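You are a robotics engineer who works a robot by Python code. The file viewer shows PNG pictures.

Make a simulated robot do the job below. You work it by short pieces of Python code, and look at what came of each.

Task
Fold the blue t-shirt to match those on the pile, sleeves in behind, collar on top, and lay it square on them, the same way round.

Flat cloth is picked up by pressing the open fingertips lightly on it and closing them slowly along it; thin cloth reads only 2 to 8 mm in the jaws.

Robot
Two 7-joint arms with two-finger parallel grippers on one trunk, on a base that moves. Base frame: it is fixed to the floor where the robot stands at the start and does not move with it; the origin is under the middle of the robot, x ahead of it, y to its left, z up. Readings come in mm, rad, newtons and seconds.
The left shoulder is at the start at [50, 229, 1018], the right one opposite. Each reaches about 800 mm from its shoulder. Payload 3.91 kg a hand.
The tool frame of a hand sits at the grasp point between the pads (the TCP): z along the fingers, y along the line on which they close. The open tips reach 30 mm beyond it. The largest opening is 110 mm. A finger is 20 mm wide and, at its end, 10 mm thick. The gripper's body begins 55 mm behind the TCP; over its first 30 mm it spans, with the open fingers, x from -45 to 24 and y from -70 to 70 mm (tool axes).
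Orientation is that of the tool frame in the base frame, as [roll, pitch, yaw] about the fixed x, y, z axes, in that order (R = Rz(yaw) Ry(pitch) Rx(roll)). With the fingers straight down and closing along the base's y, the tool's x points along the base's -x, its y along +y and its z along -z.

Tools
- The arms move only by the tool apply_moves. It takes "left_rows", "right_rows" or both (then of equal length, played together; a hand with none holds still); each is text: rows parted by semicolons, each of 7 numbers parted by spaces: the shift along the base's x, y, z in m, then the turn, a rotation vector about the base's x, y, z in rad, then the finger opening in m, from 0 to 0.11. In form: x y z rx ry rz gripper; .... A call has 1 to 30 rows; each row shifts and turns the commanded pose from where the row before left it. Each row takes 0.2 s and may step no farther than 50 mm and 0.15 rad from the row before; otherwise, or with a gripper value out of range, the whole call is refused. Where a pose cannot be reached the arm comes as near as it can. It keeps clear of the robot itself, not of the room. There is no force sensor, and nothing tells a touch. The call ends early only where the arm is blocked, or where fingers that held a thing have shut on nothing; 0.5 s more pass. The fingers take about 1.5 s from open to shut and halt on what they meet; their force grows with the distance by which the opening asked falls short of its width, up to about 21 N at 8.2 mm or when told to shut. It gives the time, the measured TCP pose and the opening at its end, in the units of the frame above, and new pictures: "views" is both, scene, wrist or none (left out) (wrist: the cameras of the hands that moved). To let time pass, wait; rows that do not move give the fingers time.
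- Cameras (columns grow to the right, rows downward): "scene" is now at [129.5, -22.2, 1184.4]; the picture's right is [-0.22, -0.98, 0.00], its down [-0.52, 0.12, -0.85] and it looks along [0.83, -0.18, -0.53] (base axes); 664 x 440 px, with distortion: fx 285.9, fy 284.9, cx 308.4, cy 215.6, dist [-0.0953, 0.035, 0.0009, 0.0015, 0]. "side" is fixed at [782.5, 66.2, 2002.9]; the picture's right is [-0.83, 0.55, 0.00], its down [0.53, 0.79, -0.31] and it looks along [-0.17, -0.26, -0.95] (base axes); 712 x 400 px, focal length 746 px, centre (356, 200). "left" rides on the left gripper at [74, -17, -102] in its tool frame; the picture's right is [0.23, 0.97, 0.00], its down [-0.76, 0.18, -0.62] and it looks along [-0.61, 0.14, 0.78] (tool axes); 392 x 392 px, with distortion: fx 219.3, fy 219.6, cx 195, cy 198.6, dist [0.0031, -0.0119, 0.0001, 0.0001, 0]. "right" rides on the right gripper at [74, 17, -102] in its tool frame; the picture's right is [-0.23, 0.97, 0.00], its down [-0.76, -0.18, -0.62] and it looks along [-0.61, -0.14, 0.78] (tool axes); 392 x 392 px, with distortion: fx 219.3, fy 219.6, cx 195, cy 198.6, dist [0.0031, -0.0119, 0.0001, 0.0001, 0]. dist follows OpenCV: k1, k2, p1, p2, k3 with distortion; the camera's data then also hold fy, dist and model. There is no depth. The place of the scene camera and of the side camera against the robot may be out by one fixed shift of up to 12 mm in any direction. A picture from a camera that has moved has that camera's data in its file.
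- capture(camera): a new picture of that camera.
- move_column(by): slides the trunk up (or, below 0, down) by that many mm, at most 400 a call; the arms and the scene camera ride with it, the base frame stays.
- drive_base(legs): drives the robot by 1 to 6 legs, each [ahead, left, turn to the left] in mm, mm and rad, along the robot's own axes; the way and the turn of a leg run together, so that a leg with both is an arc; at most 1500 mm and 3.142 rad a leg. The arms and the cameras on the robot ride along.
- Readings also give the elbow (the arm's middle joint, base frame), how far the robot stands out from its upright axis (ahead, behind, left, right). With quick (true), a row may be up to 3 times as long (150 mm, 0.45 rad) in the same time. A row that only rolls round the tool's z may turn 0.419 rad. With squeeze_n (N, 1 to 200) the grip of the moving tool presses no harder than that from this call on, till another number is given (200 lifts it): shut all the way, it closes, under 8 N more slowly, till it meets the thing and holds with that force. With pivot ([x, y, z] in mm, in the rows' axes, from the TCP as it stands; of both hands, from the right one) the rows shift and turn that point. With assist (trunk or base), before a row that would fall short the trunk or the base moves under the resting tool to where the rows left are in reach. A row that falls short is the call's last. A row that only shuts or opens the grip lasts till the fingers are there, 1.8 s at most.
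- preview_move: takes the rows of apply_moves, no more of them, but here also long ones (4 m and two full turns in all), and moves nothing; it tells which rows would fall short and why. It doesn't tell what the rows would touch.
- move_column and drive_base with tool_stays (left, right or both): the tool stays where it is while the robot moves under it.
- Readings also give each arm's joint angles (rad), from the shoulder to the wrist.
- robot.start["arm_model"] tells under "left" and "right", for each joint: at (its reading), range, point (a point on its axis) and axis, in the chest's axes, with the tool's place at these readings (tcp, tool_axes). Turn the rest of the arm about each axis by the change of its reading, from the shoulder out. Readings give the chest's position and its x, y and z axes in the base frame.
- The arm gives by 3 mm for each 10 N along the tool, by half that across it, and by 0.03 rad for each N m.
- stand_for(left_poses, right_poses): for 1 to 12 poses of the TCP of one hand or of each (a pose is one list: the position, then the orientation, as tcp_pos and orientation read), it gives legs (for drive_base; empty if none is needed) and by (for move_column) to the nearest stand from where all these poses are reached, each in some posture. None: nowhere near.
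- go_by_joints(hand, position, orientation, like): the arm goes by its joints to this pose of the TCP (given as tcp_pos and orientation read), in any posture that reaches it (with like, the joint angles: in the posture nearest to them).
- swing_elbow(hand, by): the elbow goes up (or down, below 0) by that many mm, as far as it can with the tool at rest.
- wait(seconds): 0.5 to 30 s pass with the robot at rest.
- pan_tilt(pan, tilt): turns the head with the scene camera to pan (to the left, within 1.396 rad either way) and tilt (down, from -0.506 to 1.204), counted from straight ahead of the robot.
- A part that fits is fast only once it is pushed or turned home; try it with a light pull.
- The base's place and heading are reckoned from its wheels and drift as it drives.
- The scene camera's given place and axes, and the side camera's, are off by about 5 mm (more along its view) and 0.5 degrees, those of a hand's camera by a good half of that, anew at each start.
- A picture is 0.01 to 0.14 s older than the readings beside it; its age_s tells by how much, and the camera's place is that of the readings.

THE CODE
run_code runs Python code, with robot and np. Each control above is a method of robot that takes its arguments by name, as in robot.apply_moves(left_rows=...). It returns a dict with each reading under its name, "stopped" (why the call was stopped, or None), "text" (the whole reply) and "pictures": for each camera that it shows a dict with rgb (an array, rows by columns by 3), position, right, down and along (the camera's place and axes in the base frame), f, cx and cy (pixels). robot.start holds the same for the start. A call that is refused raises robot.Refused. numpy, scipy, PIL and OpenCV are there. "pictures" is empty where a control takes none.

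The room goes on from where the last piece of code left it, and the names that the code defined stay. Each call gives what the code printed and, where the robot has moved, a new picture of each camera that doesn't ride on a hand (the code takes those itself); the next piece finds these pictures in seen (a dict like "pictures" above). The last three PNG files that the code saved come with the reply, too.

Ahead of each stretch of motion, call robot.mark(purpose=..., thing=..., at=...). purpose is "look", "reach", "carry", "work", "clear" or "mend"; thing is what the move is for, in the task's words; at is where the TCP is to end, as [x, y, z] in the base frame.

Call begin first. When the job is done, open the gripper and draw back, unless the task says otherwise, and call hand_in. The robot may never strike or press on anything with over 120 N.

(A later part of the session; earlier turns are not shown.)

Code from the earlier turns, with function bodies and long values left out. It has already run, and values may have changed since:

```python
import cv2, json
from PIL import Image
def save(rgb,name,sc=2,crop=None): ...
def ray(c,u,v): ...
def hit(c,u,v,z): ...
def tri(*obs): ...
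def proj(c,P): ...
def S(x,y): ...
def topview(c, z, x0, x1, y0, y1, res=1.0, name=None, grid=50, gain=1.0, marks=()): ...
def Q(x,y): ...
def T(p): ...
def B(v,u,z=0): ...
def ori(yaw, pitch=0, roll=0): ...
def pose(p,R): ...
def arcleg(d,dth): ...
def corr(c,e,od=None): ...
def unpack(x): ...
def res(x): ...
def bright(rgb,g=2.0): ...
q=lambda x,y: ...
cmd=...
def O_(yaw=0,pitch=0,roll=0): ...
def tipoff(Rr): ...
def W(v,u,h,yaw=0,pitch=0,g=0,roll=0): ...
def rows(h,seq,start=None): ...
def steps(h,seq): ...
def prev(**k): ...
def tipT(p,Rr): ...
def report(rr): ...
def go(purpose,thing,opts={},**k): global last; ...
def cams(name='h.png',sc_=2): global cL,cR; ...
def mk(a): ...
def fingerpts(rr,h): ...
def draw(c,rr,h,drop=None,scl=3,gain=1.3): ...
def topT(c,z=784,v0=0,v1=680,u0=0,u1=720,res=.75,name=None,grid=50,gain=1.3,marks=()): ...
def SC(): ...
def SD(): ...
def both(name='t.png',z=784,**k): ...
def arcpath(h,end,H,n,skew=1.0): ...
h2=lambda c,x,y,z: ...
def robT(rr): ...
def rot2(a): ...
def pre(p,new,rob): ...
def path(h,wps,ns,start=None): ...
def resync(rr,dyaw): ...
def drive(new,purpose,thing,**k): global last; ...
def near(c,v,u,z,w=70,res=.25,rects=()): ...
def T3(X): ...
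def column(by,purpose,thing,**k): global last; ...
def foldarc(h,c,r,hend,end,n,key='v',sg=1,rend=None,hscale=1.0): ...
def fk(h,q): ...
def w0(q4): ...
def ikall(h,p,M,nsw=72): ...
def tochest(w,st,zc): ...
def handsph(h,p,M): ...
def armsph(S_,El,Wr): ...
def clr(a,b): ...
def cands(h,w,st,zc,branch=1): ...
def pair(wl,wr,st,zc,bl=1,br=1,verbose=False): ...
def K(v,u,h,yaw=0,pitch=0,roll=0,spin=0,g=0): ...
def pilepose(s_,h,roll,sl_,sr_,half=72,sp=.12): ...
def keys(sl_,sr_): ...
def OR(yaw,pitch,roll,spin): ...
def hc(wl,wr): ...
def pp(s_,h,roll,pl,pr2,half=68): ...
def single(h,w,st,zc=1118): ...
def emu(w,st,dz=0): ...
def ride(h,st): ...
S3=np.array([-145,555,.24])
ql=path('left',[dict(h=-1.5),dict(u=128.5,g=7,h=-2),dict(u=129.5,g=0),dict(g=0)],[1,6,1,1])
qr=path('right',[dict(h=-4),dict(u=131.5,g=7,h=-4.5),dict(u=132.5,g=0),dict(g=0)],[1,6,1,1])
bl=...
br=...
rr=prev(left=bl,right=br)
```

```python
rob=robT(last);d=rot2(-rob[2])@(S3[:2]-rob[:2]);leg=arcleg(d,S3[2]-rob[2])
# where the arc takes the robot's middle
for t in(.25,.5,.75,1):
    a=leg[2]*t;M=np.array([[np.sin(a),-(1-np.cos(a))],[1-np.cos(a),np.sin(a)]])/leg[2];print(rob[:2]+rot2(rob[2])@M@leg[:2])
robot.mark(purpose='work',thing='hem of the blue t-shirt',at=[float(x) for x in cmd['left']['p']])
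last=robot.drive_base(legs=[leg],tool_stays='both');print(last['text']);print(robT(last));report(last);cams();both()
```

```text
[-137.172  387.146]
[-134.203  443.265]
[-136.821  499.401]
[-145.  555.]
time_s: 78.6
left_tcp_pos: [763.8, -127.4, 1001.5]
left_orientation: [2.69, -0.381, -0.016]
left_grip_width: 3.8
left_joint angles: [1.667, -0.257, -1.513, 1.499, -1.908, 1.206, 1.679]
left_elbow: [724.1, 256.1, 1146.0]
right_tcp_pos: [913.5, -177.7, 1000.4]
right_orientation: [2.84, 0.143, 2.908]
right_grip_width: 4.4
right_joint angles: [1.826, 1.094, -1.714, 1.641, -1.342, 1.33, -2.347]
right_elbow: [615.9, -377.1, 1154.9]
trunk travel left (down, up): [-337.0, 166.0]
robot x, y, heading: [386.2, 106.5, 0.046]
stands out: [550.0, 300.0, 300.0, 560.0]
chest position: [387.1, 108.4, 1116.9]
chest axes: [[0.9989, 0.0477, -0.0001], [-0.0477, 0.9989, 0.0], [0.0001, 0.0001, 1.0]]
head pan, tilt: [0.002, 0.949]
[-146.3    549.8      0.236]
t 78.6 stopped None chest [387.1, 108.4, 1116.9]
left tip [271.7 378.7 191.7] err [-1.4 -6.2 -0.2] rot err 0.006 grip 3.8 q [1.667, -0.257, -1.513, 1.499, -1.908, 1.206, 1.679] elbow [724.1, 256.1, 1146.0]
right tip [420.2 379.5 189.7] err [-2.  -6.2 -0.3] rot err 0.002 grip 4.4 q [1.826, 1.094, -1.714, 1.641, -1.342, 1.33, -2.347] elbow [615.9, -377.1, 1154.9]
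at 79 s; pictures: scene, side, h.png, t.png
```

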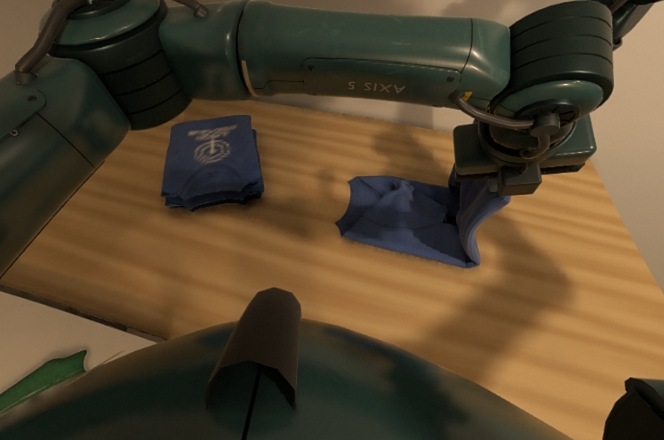

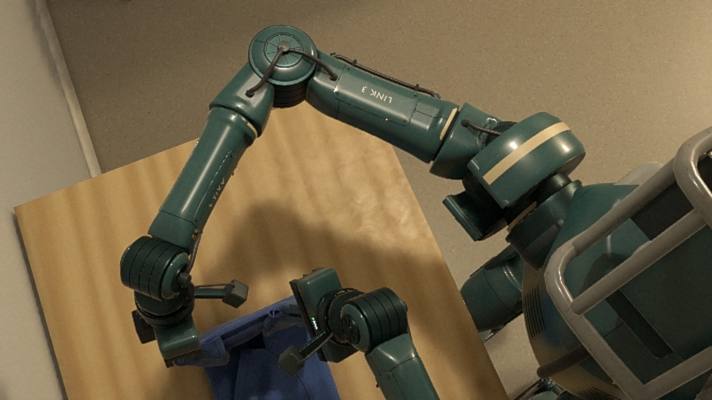

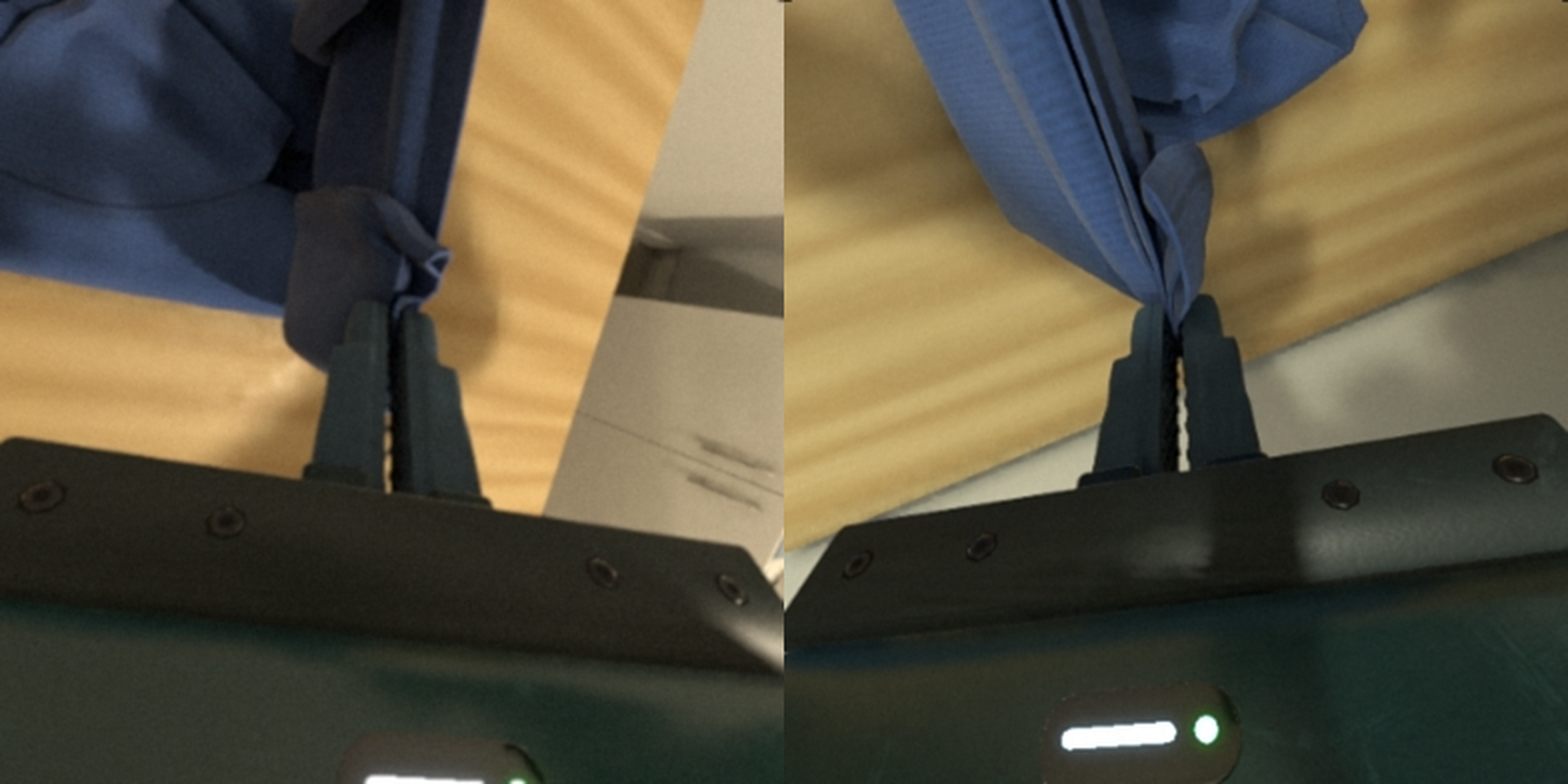

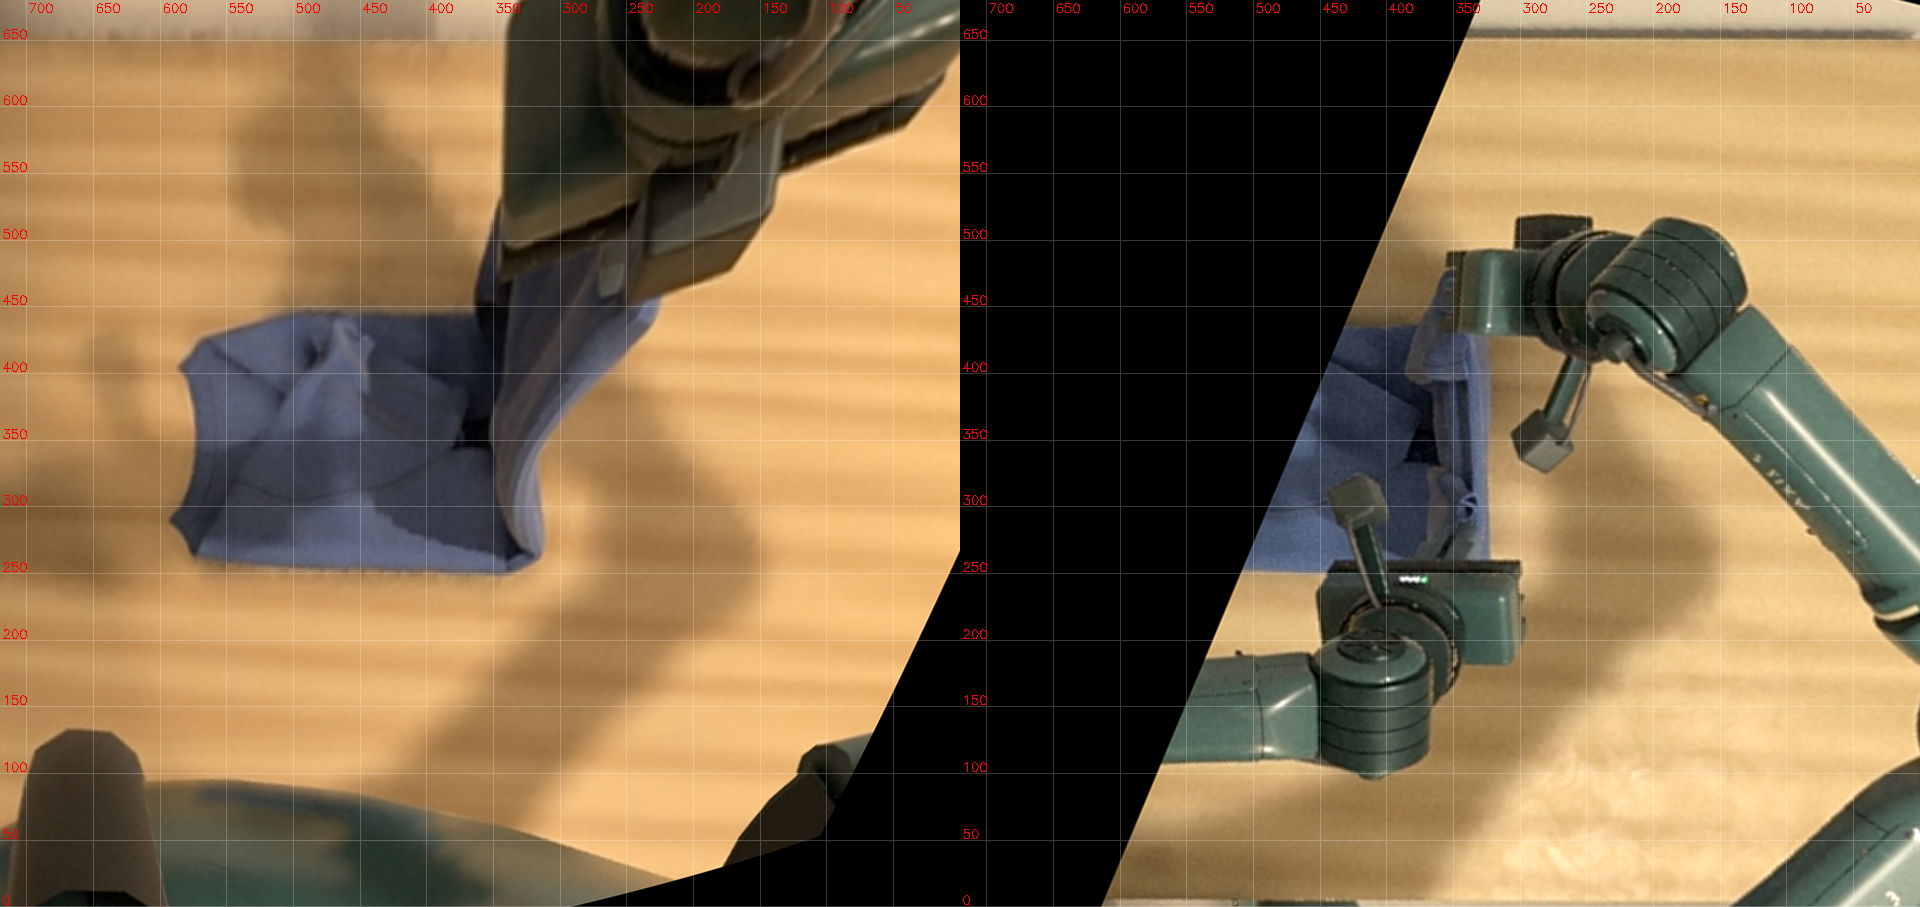

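```python
resync(last,0);c4=SC()
cl_=path('left',[dict(v=272,u=465,h=158,pitch=.5,roll=-.48),dict(u=520,h=95,pitch=.57,roll=-.52),dict(u=541,h=32,pitch=.62,roll=-.55)],[4,4,4])
cr_=path('right',[dict(v=420,u=465,h=156,pitch=.12,roll=-.02),dict(u=519,h=93,pitch=.08,roll=-.32),dict(u=539,h=32,pitch=.05,roll=-.55)],[4,4,4])
print([hc(a,b) for a,b in zip(cl_,cr_)])
rr=prev(left=cl_,right=cr_)
if 'every row' in rr['text']:
    go('work','hem of the blue t-shirt',left=cl_,right=cr_);cams();both(v0=180,v1=520,u0=260,u1=680,res=.5)
```

```text
[51, 48, 43, 39, 35, 32, 30, 29, 29, 30, 31, 33]
{'left': (np.float64(25.9), 0.029), 'right': (np.float64(27.4), 0.08)}
every row is in reach
t 81.6 stopped None chest [387.0, 108.4, 1116.6]
left tip [272.  541.1  31.6] err [-0.   0.2 -0.5] rot err 0.002 grip 3.8 q [1.293, 0.316, -1.805, 1.981, -2.684, 0.946, 1.983] elbow [710.0, 430.9, 1029.9]
right tip [419.4 539.7  31.9] err [-0.3  0.8 -0.1] rot err 0.003 grip 4.2 q [1.56, 0.045, -2.035, 0.922, -1.59, 1.662, -2.047] elbow [758.0, -99.1, 1104.0]
at 83 s; pictures: scene, side, h.png, t.png
```

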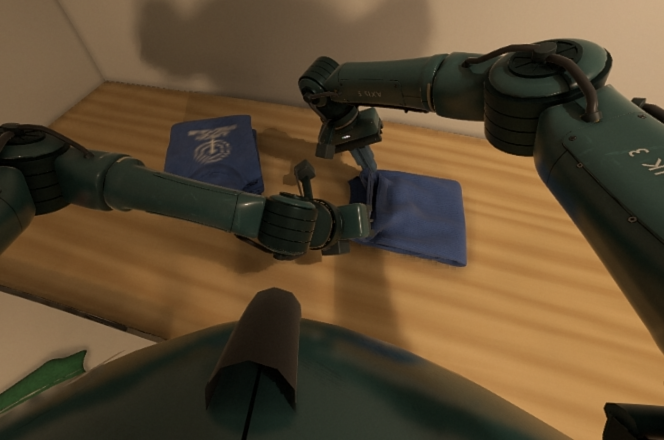

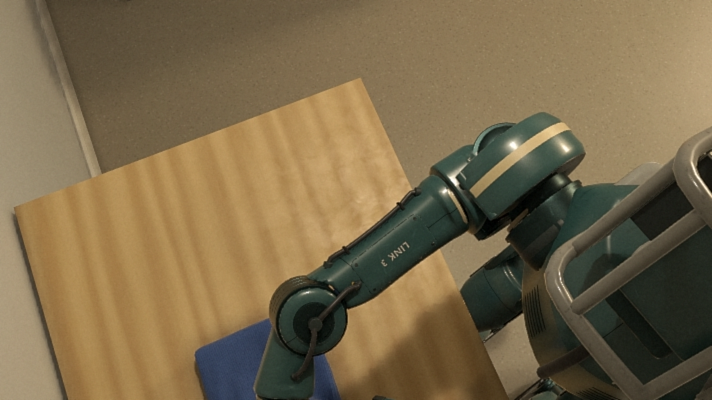

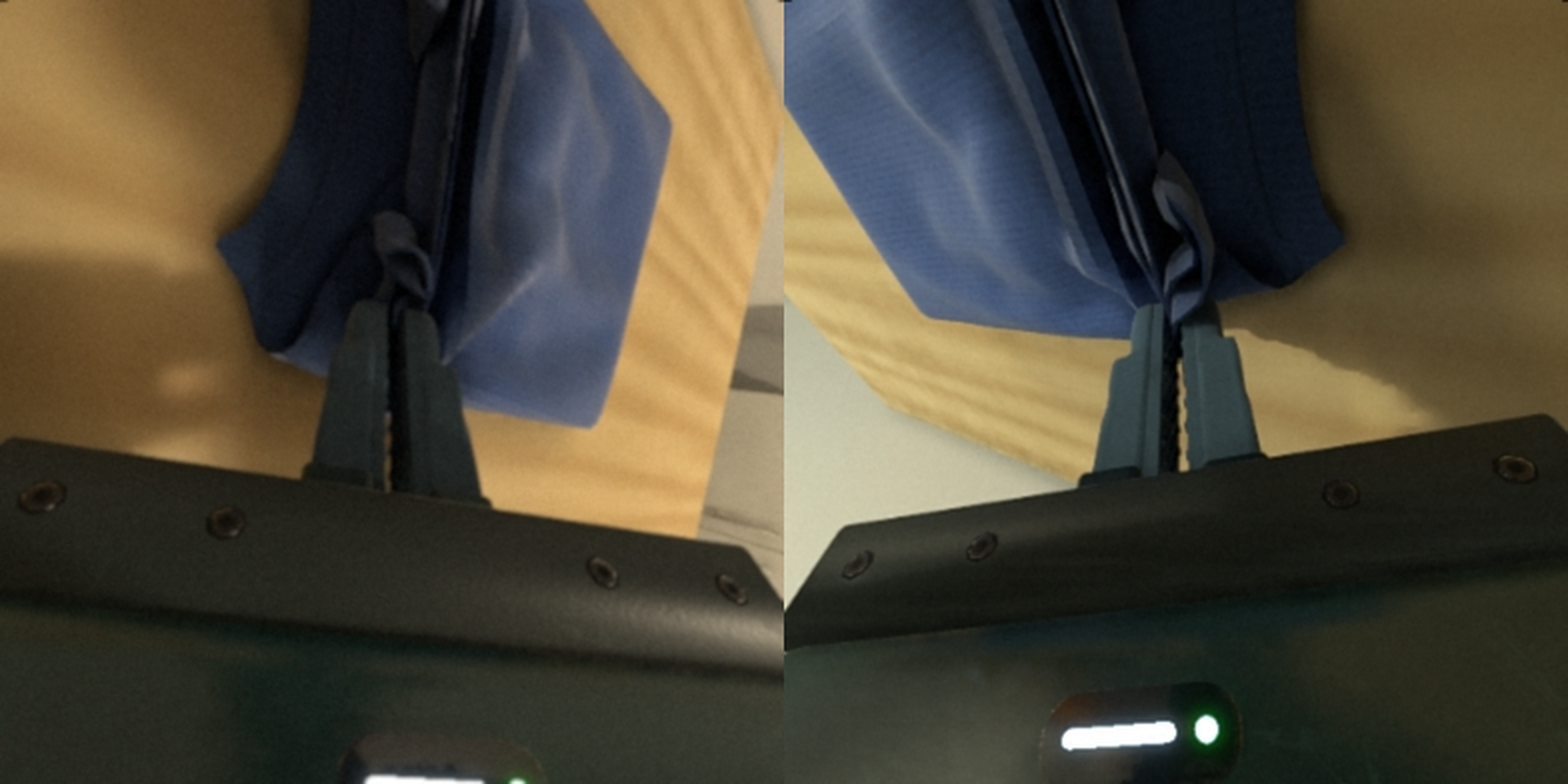

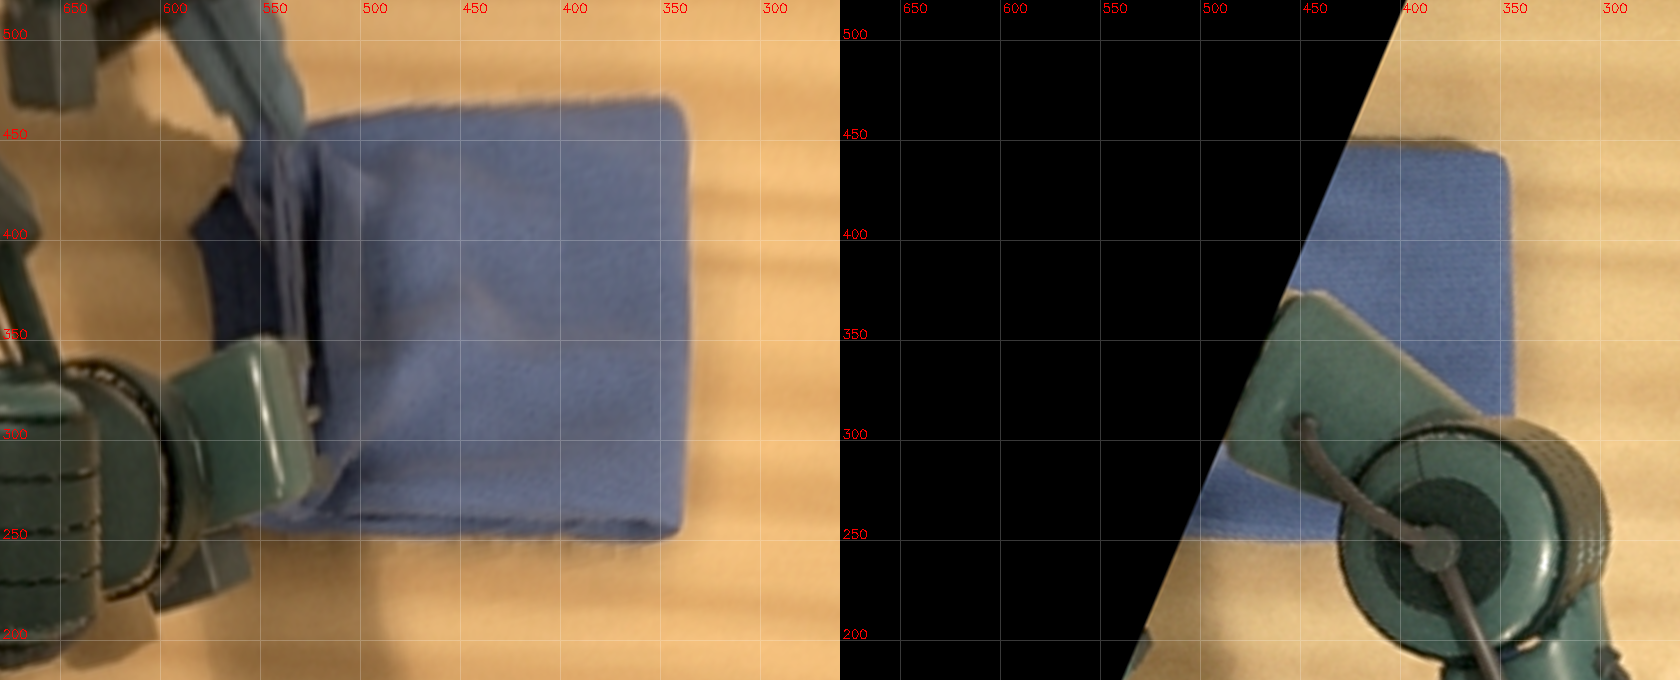

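```python
save(bright(robot.capture(camera='scene')['pictures']['scene']['rgb'],2.2),'a.png',8,(330,140,480,280))
Image.fromarray(np.hstack([cv2.resize(bright(cL['rgb'],2.6)[0:230,100:300],None,fx=4,fy=4,interpolation=cv2.INTER_CUBIC),cv2.resize(bright(cR['rgb'],2.6)[0:230,70:290],None,fx=4,fy=4,interpolation=cv2.INTER_CUBIC)])).save('b.png')
```

```text
at 85 s; pictures: a.png, b.png
```

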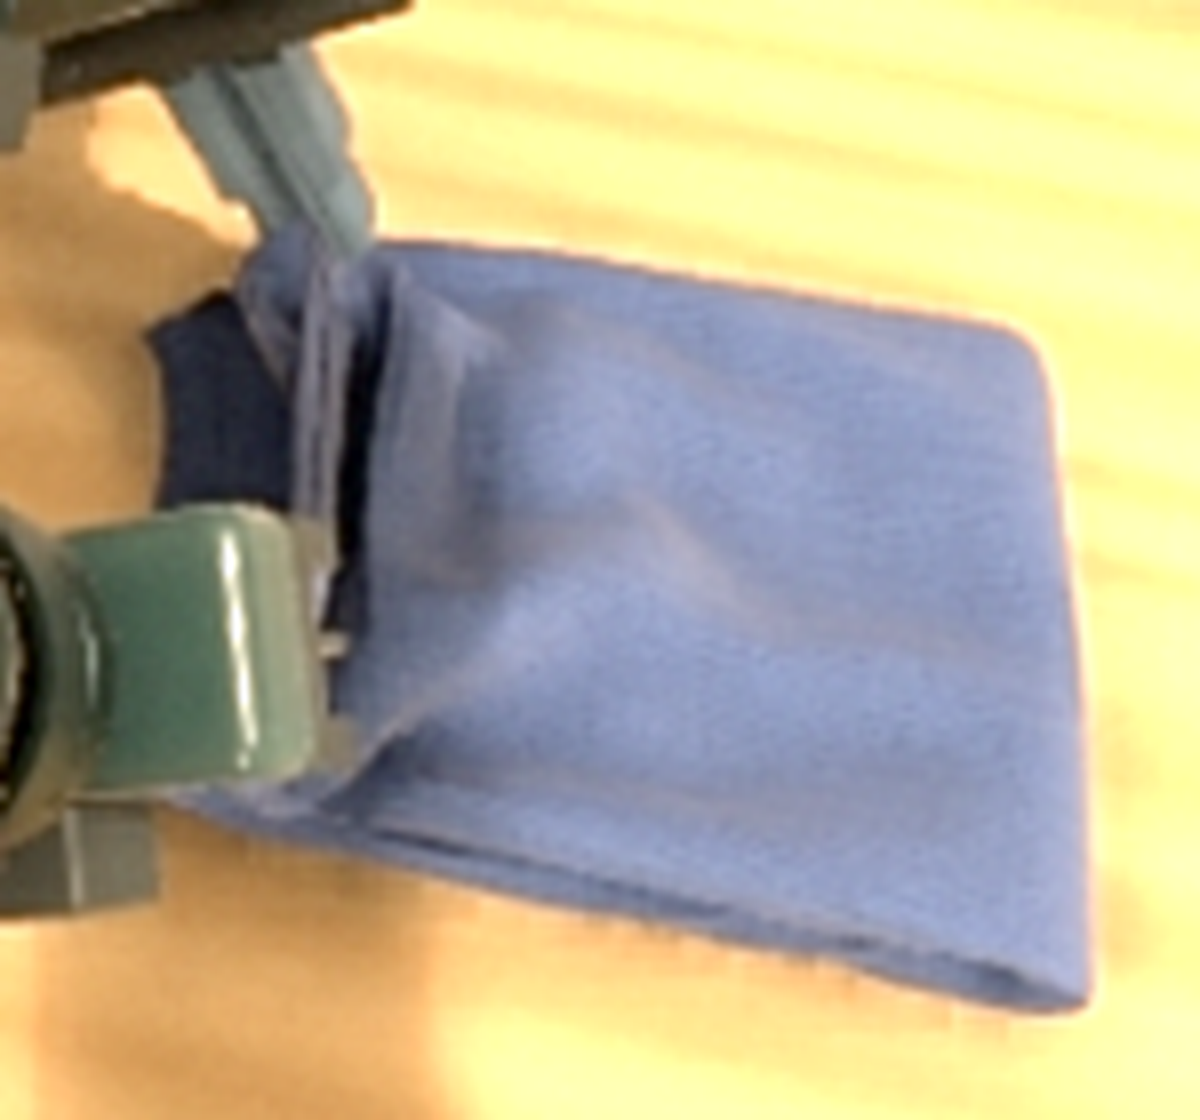

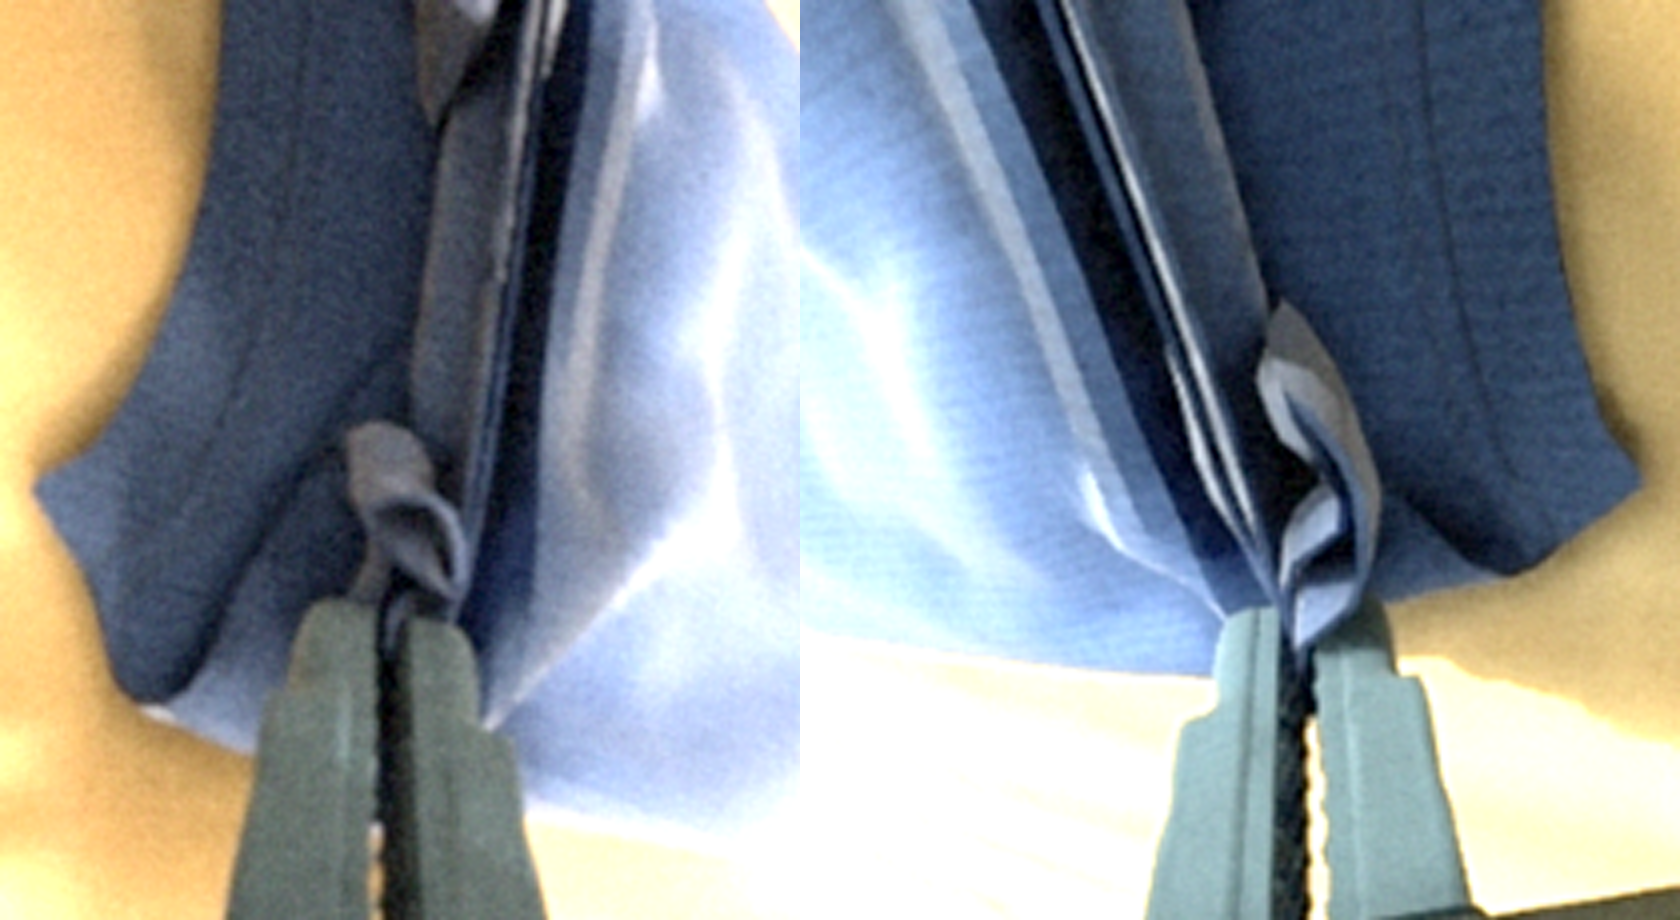

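```python
ql=path('left',[dict(u=549,h=27),dict(u=553,h=29,g=22),dict(u=585,h=52,g=40,roll=-.4),dict(v=277,u=576,h=50,g=54,roll=-.12,pitch=.55)],[2,3,3,4])
qr=path('right',[dict(u=547,h=27),dict(u=551,h=29,g=22),dict(u=583,h=52,g=40,roll=-.4,pitch=-.05),dict(v=418,u=571,h=50,g=52,roll=-.12,pitch=-.25)],[2,3,3,4])
print([hc(a,b) for a,b in zip(ql,qr)])
rr=prev(left=ql,right=qr)
if 'every row' in rr['text']:
    go('clear','hem of the blue t-shirt',left=ql,right=qr);cams()
    save(bright(robot.capture(camera='scene')['pictures']['scene']['rgb'],2.2),'a.png',8,(330,140,480,280))
    Image.fromarray(np.hstack([near(cL,310,555,790,90,.22,fingerpts(last,'left')),near(cR,385,555,788,90,.22,fingerpts(last,'right'))])).save('b.png')
```

```text
[33, 33, 33, 33, 33, 34, 36, 38, 37, 36, 38, 40]
{'left': (np.float64(17.8), 0.072), 'right': (np.float64(17.8), 0.086)}
every row is in reach
t 88.4 stopped None chest [387.2, 108.6, 1116.4]
left tip [276.9 576.2  50. ] err [-0.   0.2  0. ] rot err 0.003 grip 54.0 q [1.534, 0.159, -1.845, 1.915, -2.283, 1.243, 1.745] elbow [732.9, 384.0, 1099.0]
right tip [417.8 571.9  49.9] err [ 0.   1.  -0.1] rot err 0.004 grip 52.4 q [1.529, 0.18, -1.78, 0.852, -1.333, 1.632, -2.234] elbow [757.1, -139.1, 1098.9]
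at 88 s; pictures: scene, side, h.png, a.png, b.png
```

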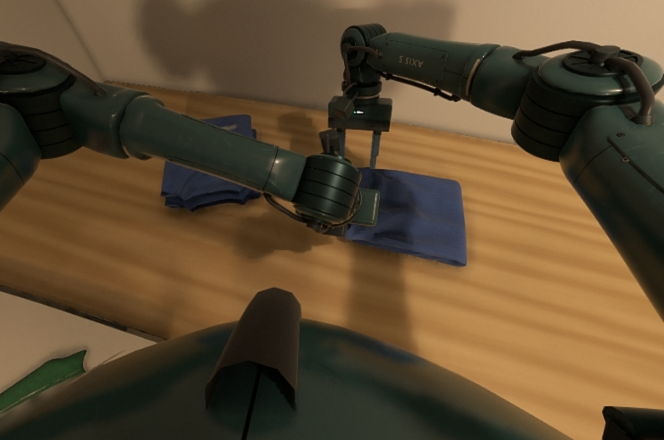

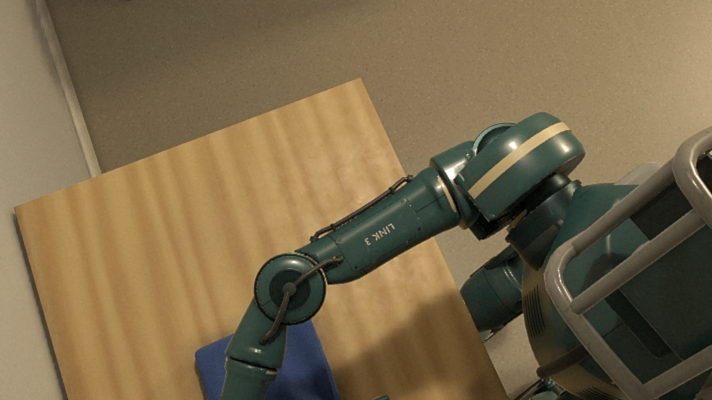

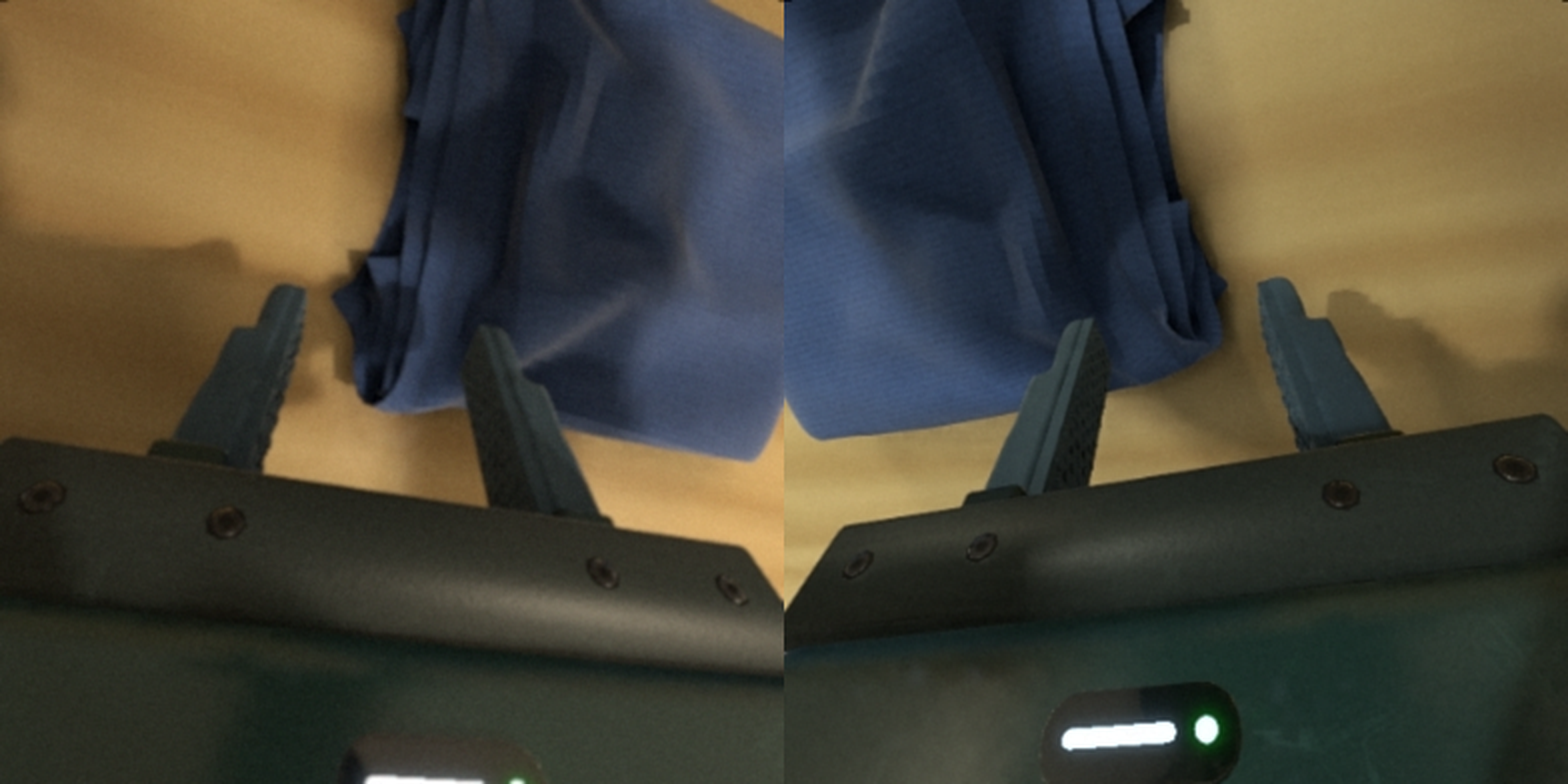

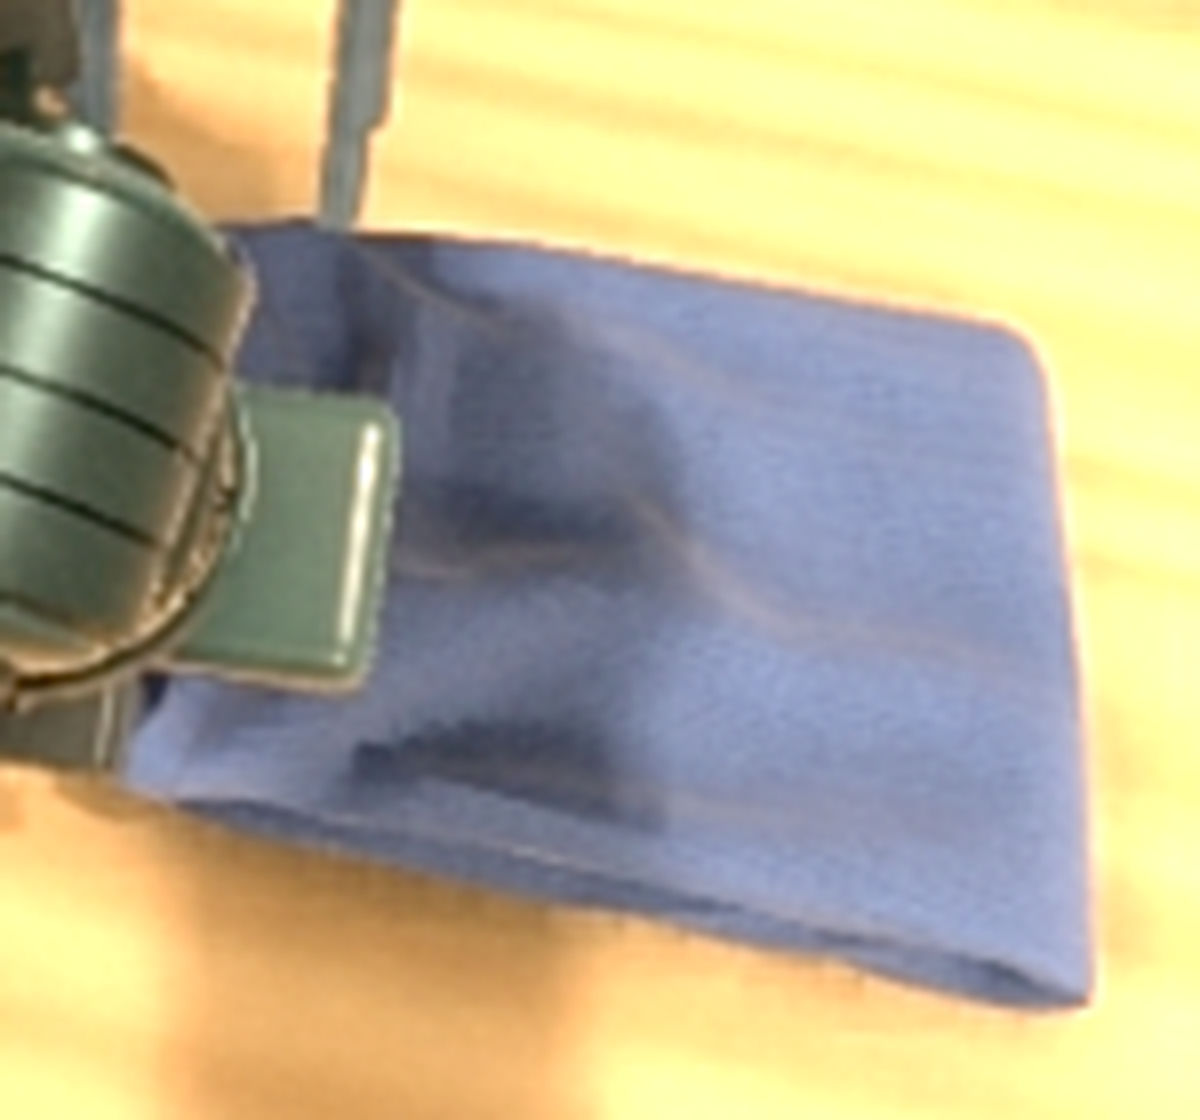

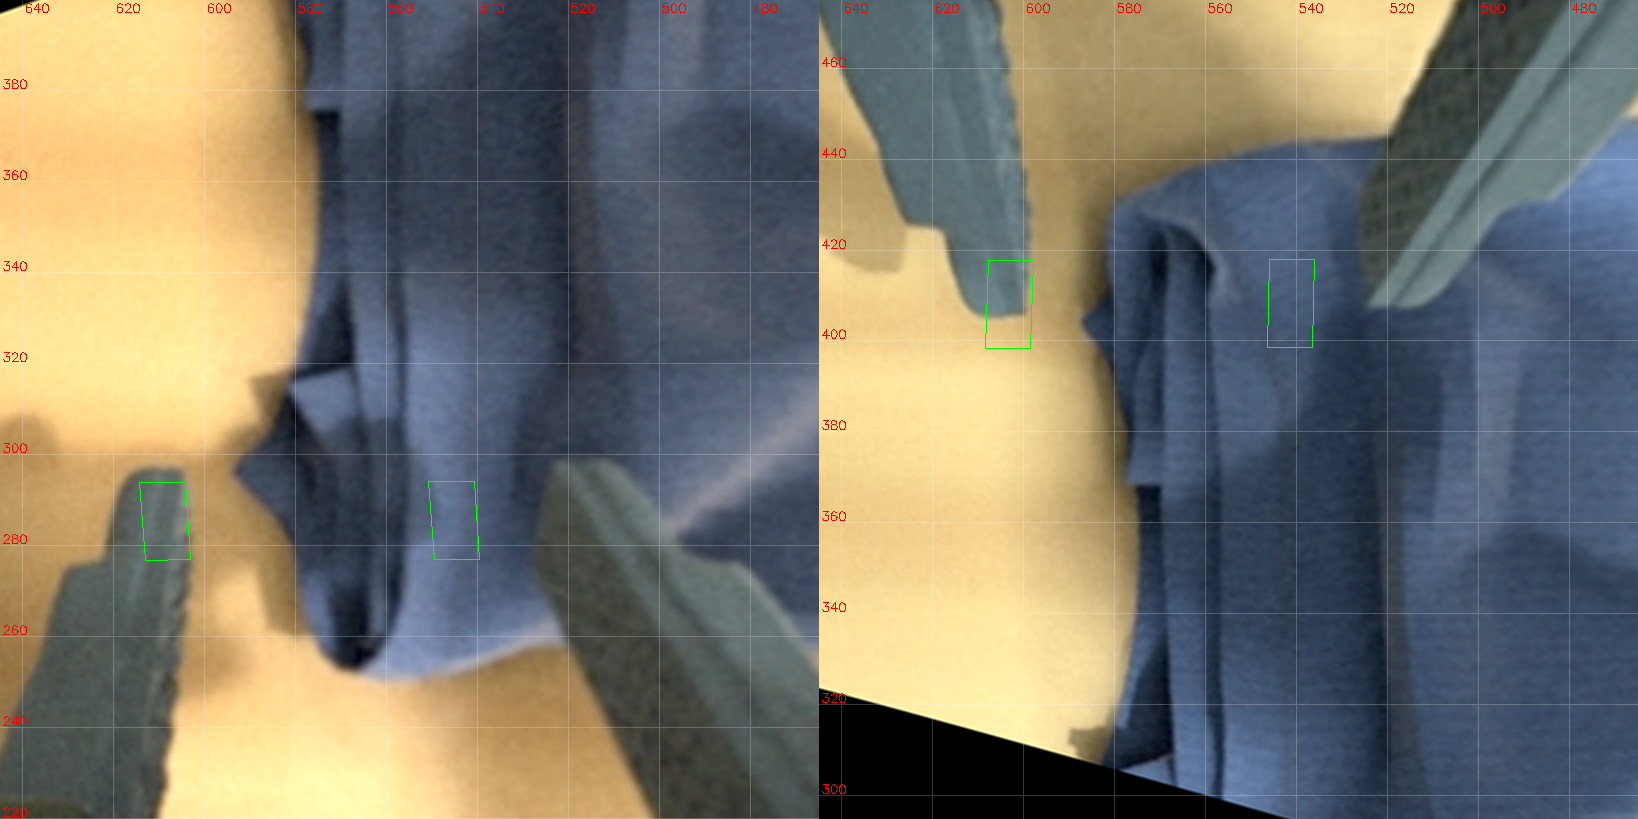

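```python
ql=path('left',[dict(v=276,u=568,h=22,g=57),dict(h=2)],[2,3]);qr=path('right',[dict(v=421,u=565,h=20,g=53),dict(h=-1)],[2,3])
rr=prev(left=ql,right=qr)
if 'every row' in rr['text']:
    go('reach','folded blue t-shirt',left=ql,right=qr);cams()
```

```text
{'left': (np.float64(16.8), 0), 'right': (np.float64(17.7), 0)}
every row is in reach
t 89.8 stopped None chest [386.7, 108.5, 1115.2]
left tip [276.2 567.    4.3] err [-0.  -0.9  2.2] rot err 0.004 grip 57.0 q [1.45, 0.113, -1.916, 1.843, -2.388, 1.194, 1.789] elbow [732.1, 370.9, 1070.9]
right tip [421.  564.7   1.3] err [-0.1 -0.2  2.3] rot err 0.006 grip 52.4 q [1.447, 0.155, -1.803, 0.775, -1.37, 1.564, -2.285] elbow [754.9, -131.9, 1072.1]
at 90 s; pictures: scene, side, h.png
```

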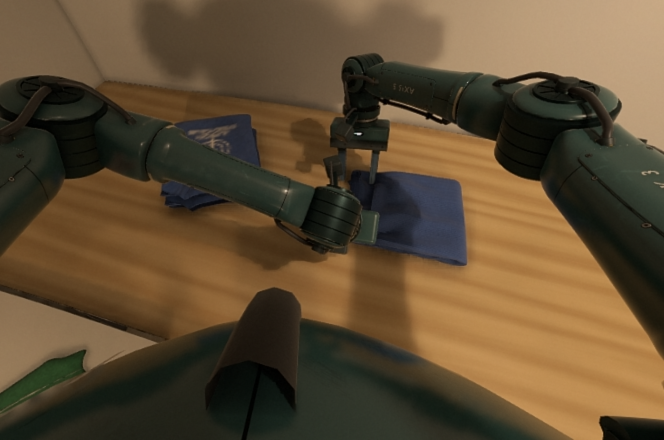

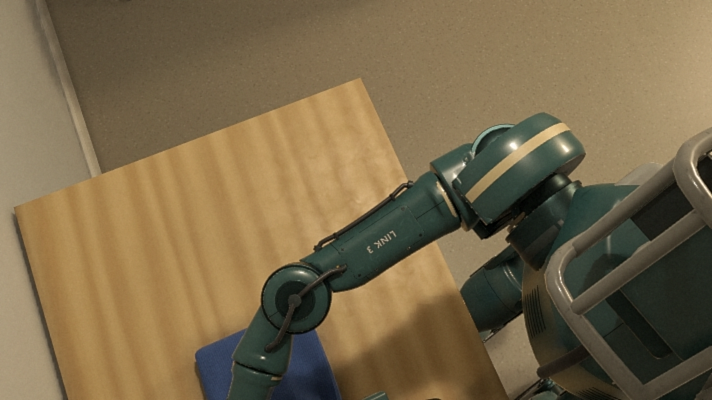

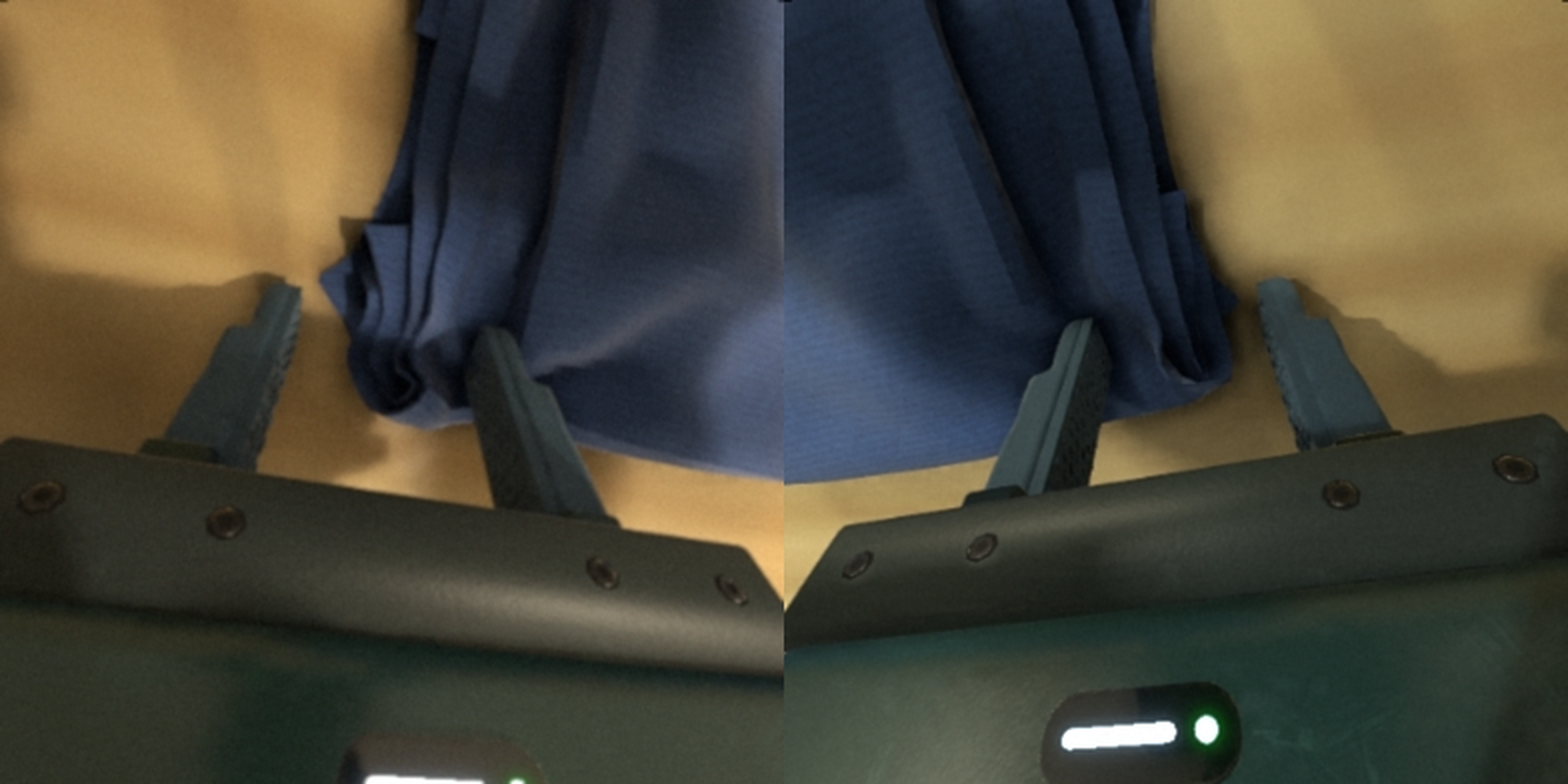

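```python
ql=path('left',[dict(u=544.5,g=10,h=-1.5),dict(u=543.5,g=0),dict(g=0)],[9,1,2]);qr=path('right',[dict(u=543.5,g=10,h=-4),dict(u=542.5,g=0),dict(g=0)],[9,1,2])
go('reach','folded blue t-shirt',left=ql,right=qr);cams()
Image.fromarray(np.hstack([cv2.resize(bright(cL['rgb'],2.6)[0:250,100:300],None,fx=4,fy=4,interpolation=cv2.INTER_CUBIC),cv2.resize(bright(cR['rgb'],2.6)[0:250,90:290],None,fx=4,fy=4,interpolation=cv2.INTER_CUBIC)])).save('b.png')
topT(c4,837,190,560,700,1080,.4,'c.png',gain=2.0);
```

```text
t 92.4 stopped None chest [385.4, 109.0, 1115.0]
left tip [276.3 543.9   5.6] err [-0.1  0.5  6.9] rot err 0.017 grip 8.0 q [1.433, 0.042, -1.901, 1.796, -2.393, 1.223, 1.801] elbow [733.1, 348.9, 1066.0]
right tip [421.  543.2   2.4] err [0.1 0.7 6.4] rot err 0.004 grip 4.8 q [1.454, 0.236, -1.801, 0.86, -1.374, 1.553, -2.274] elbow [753.9, -156.9, 1074.9]
at 92 s; pictures: scene, side, h.png, b.png, c.png
```

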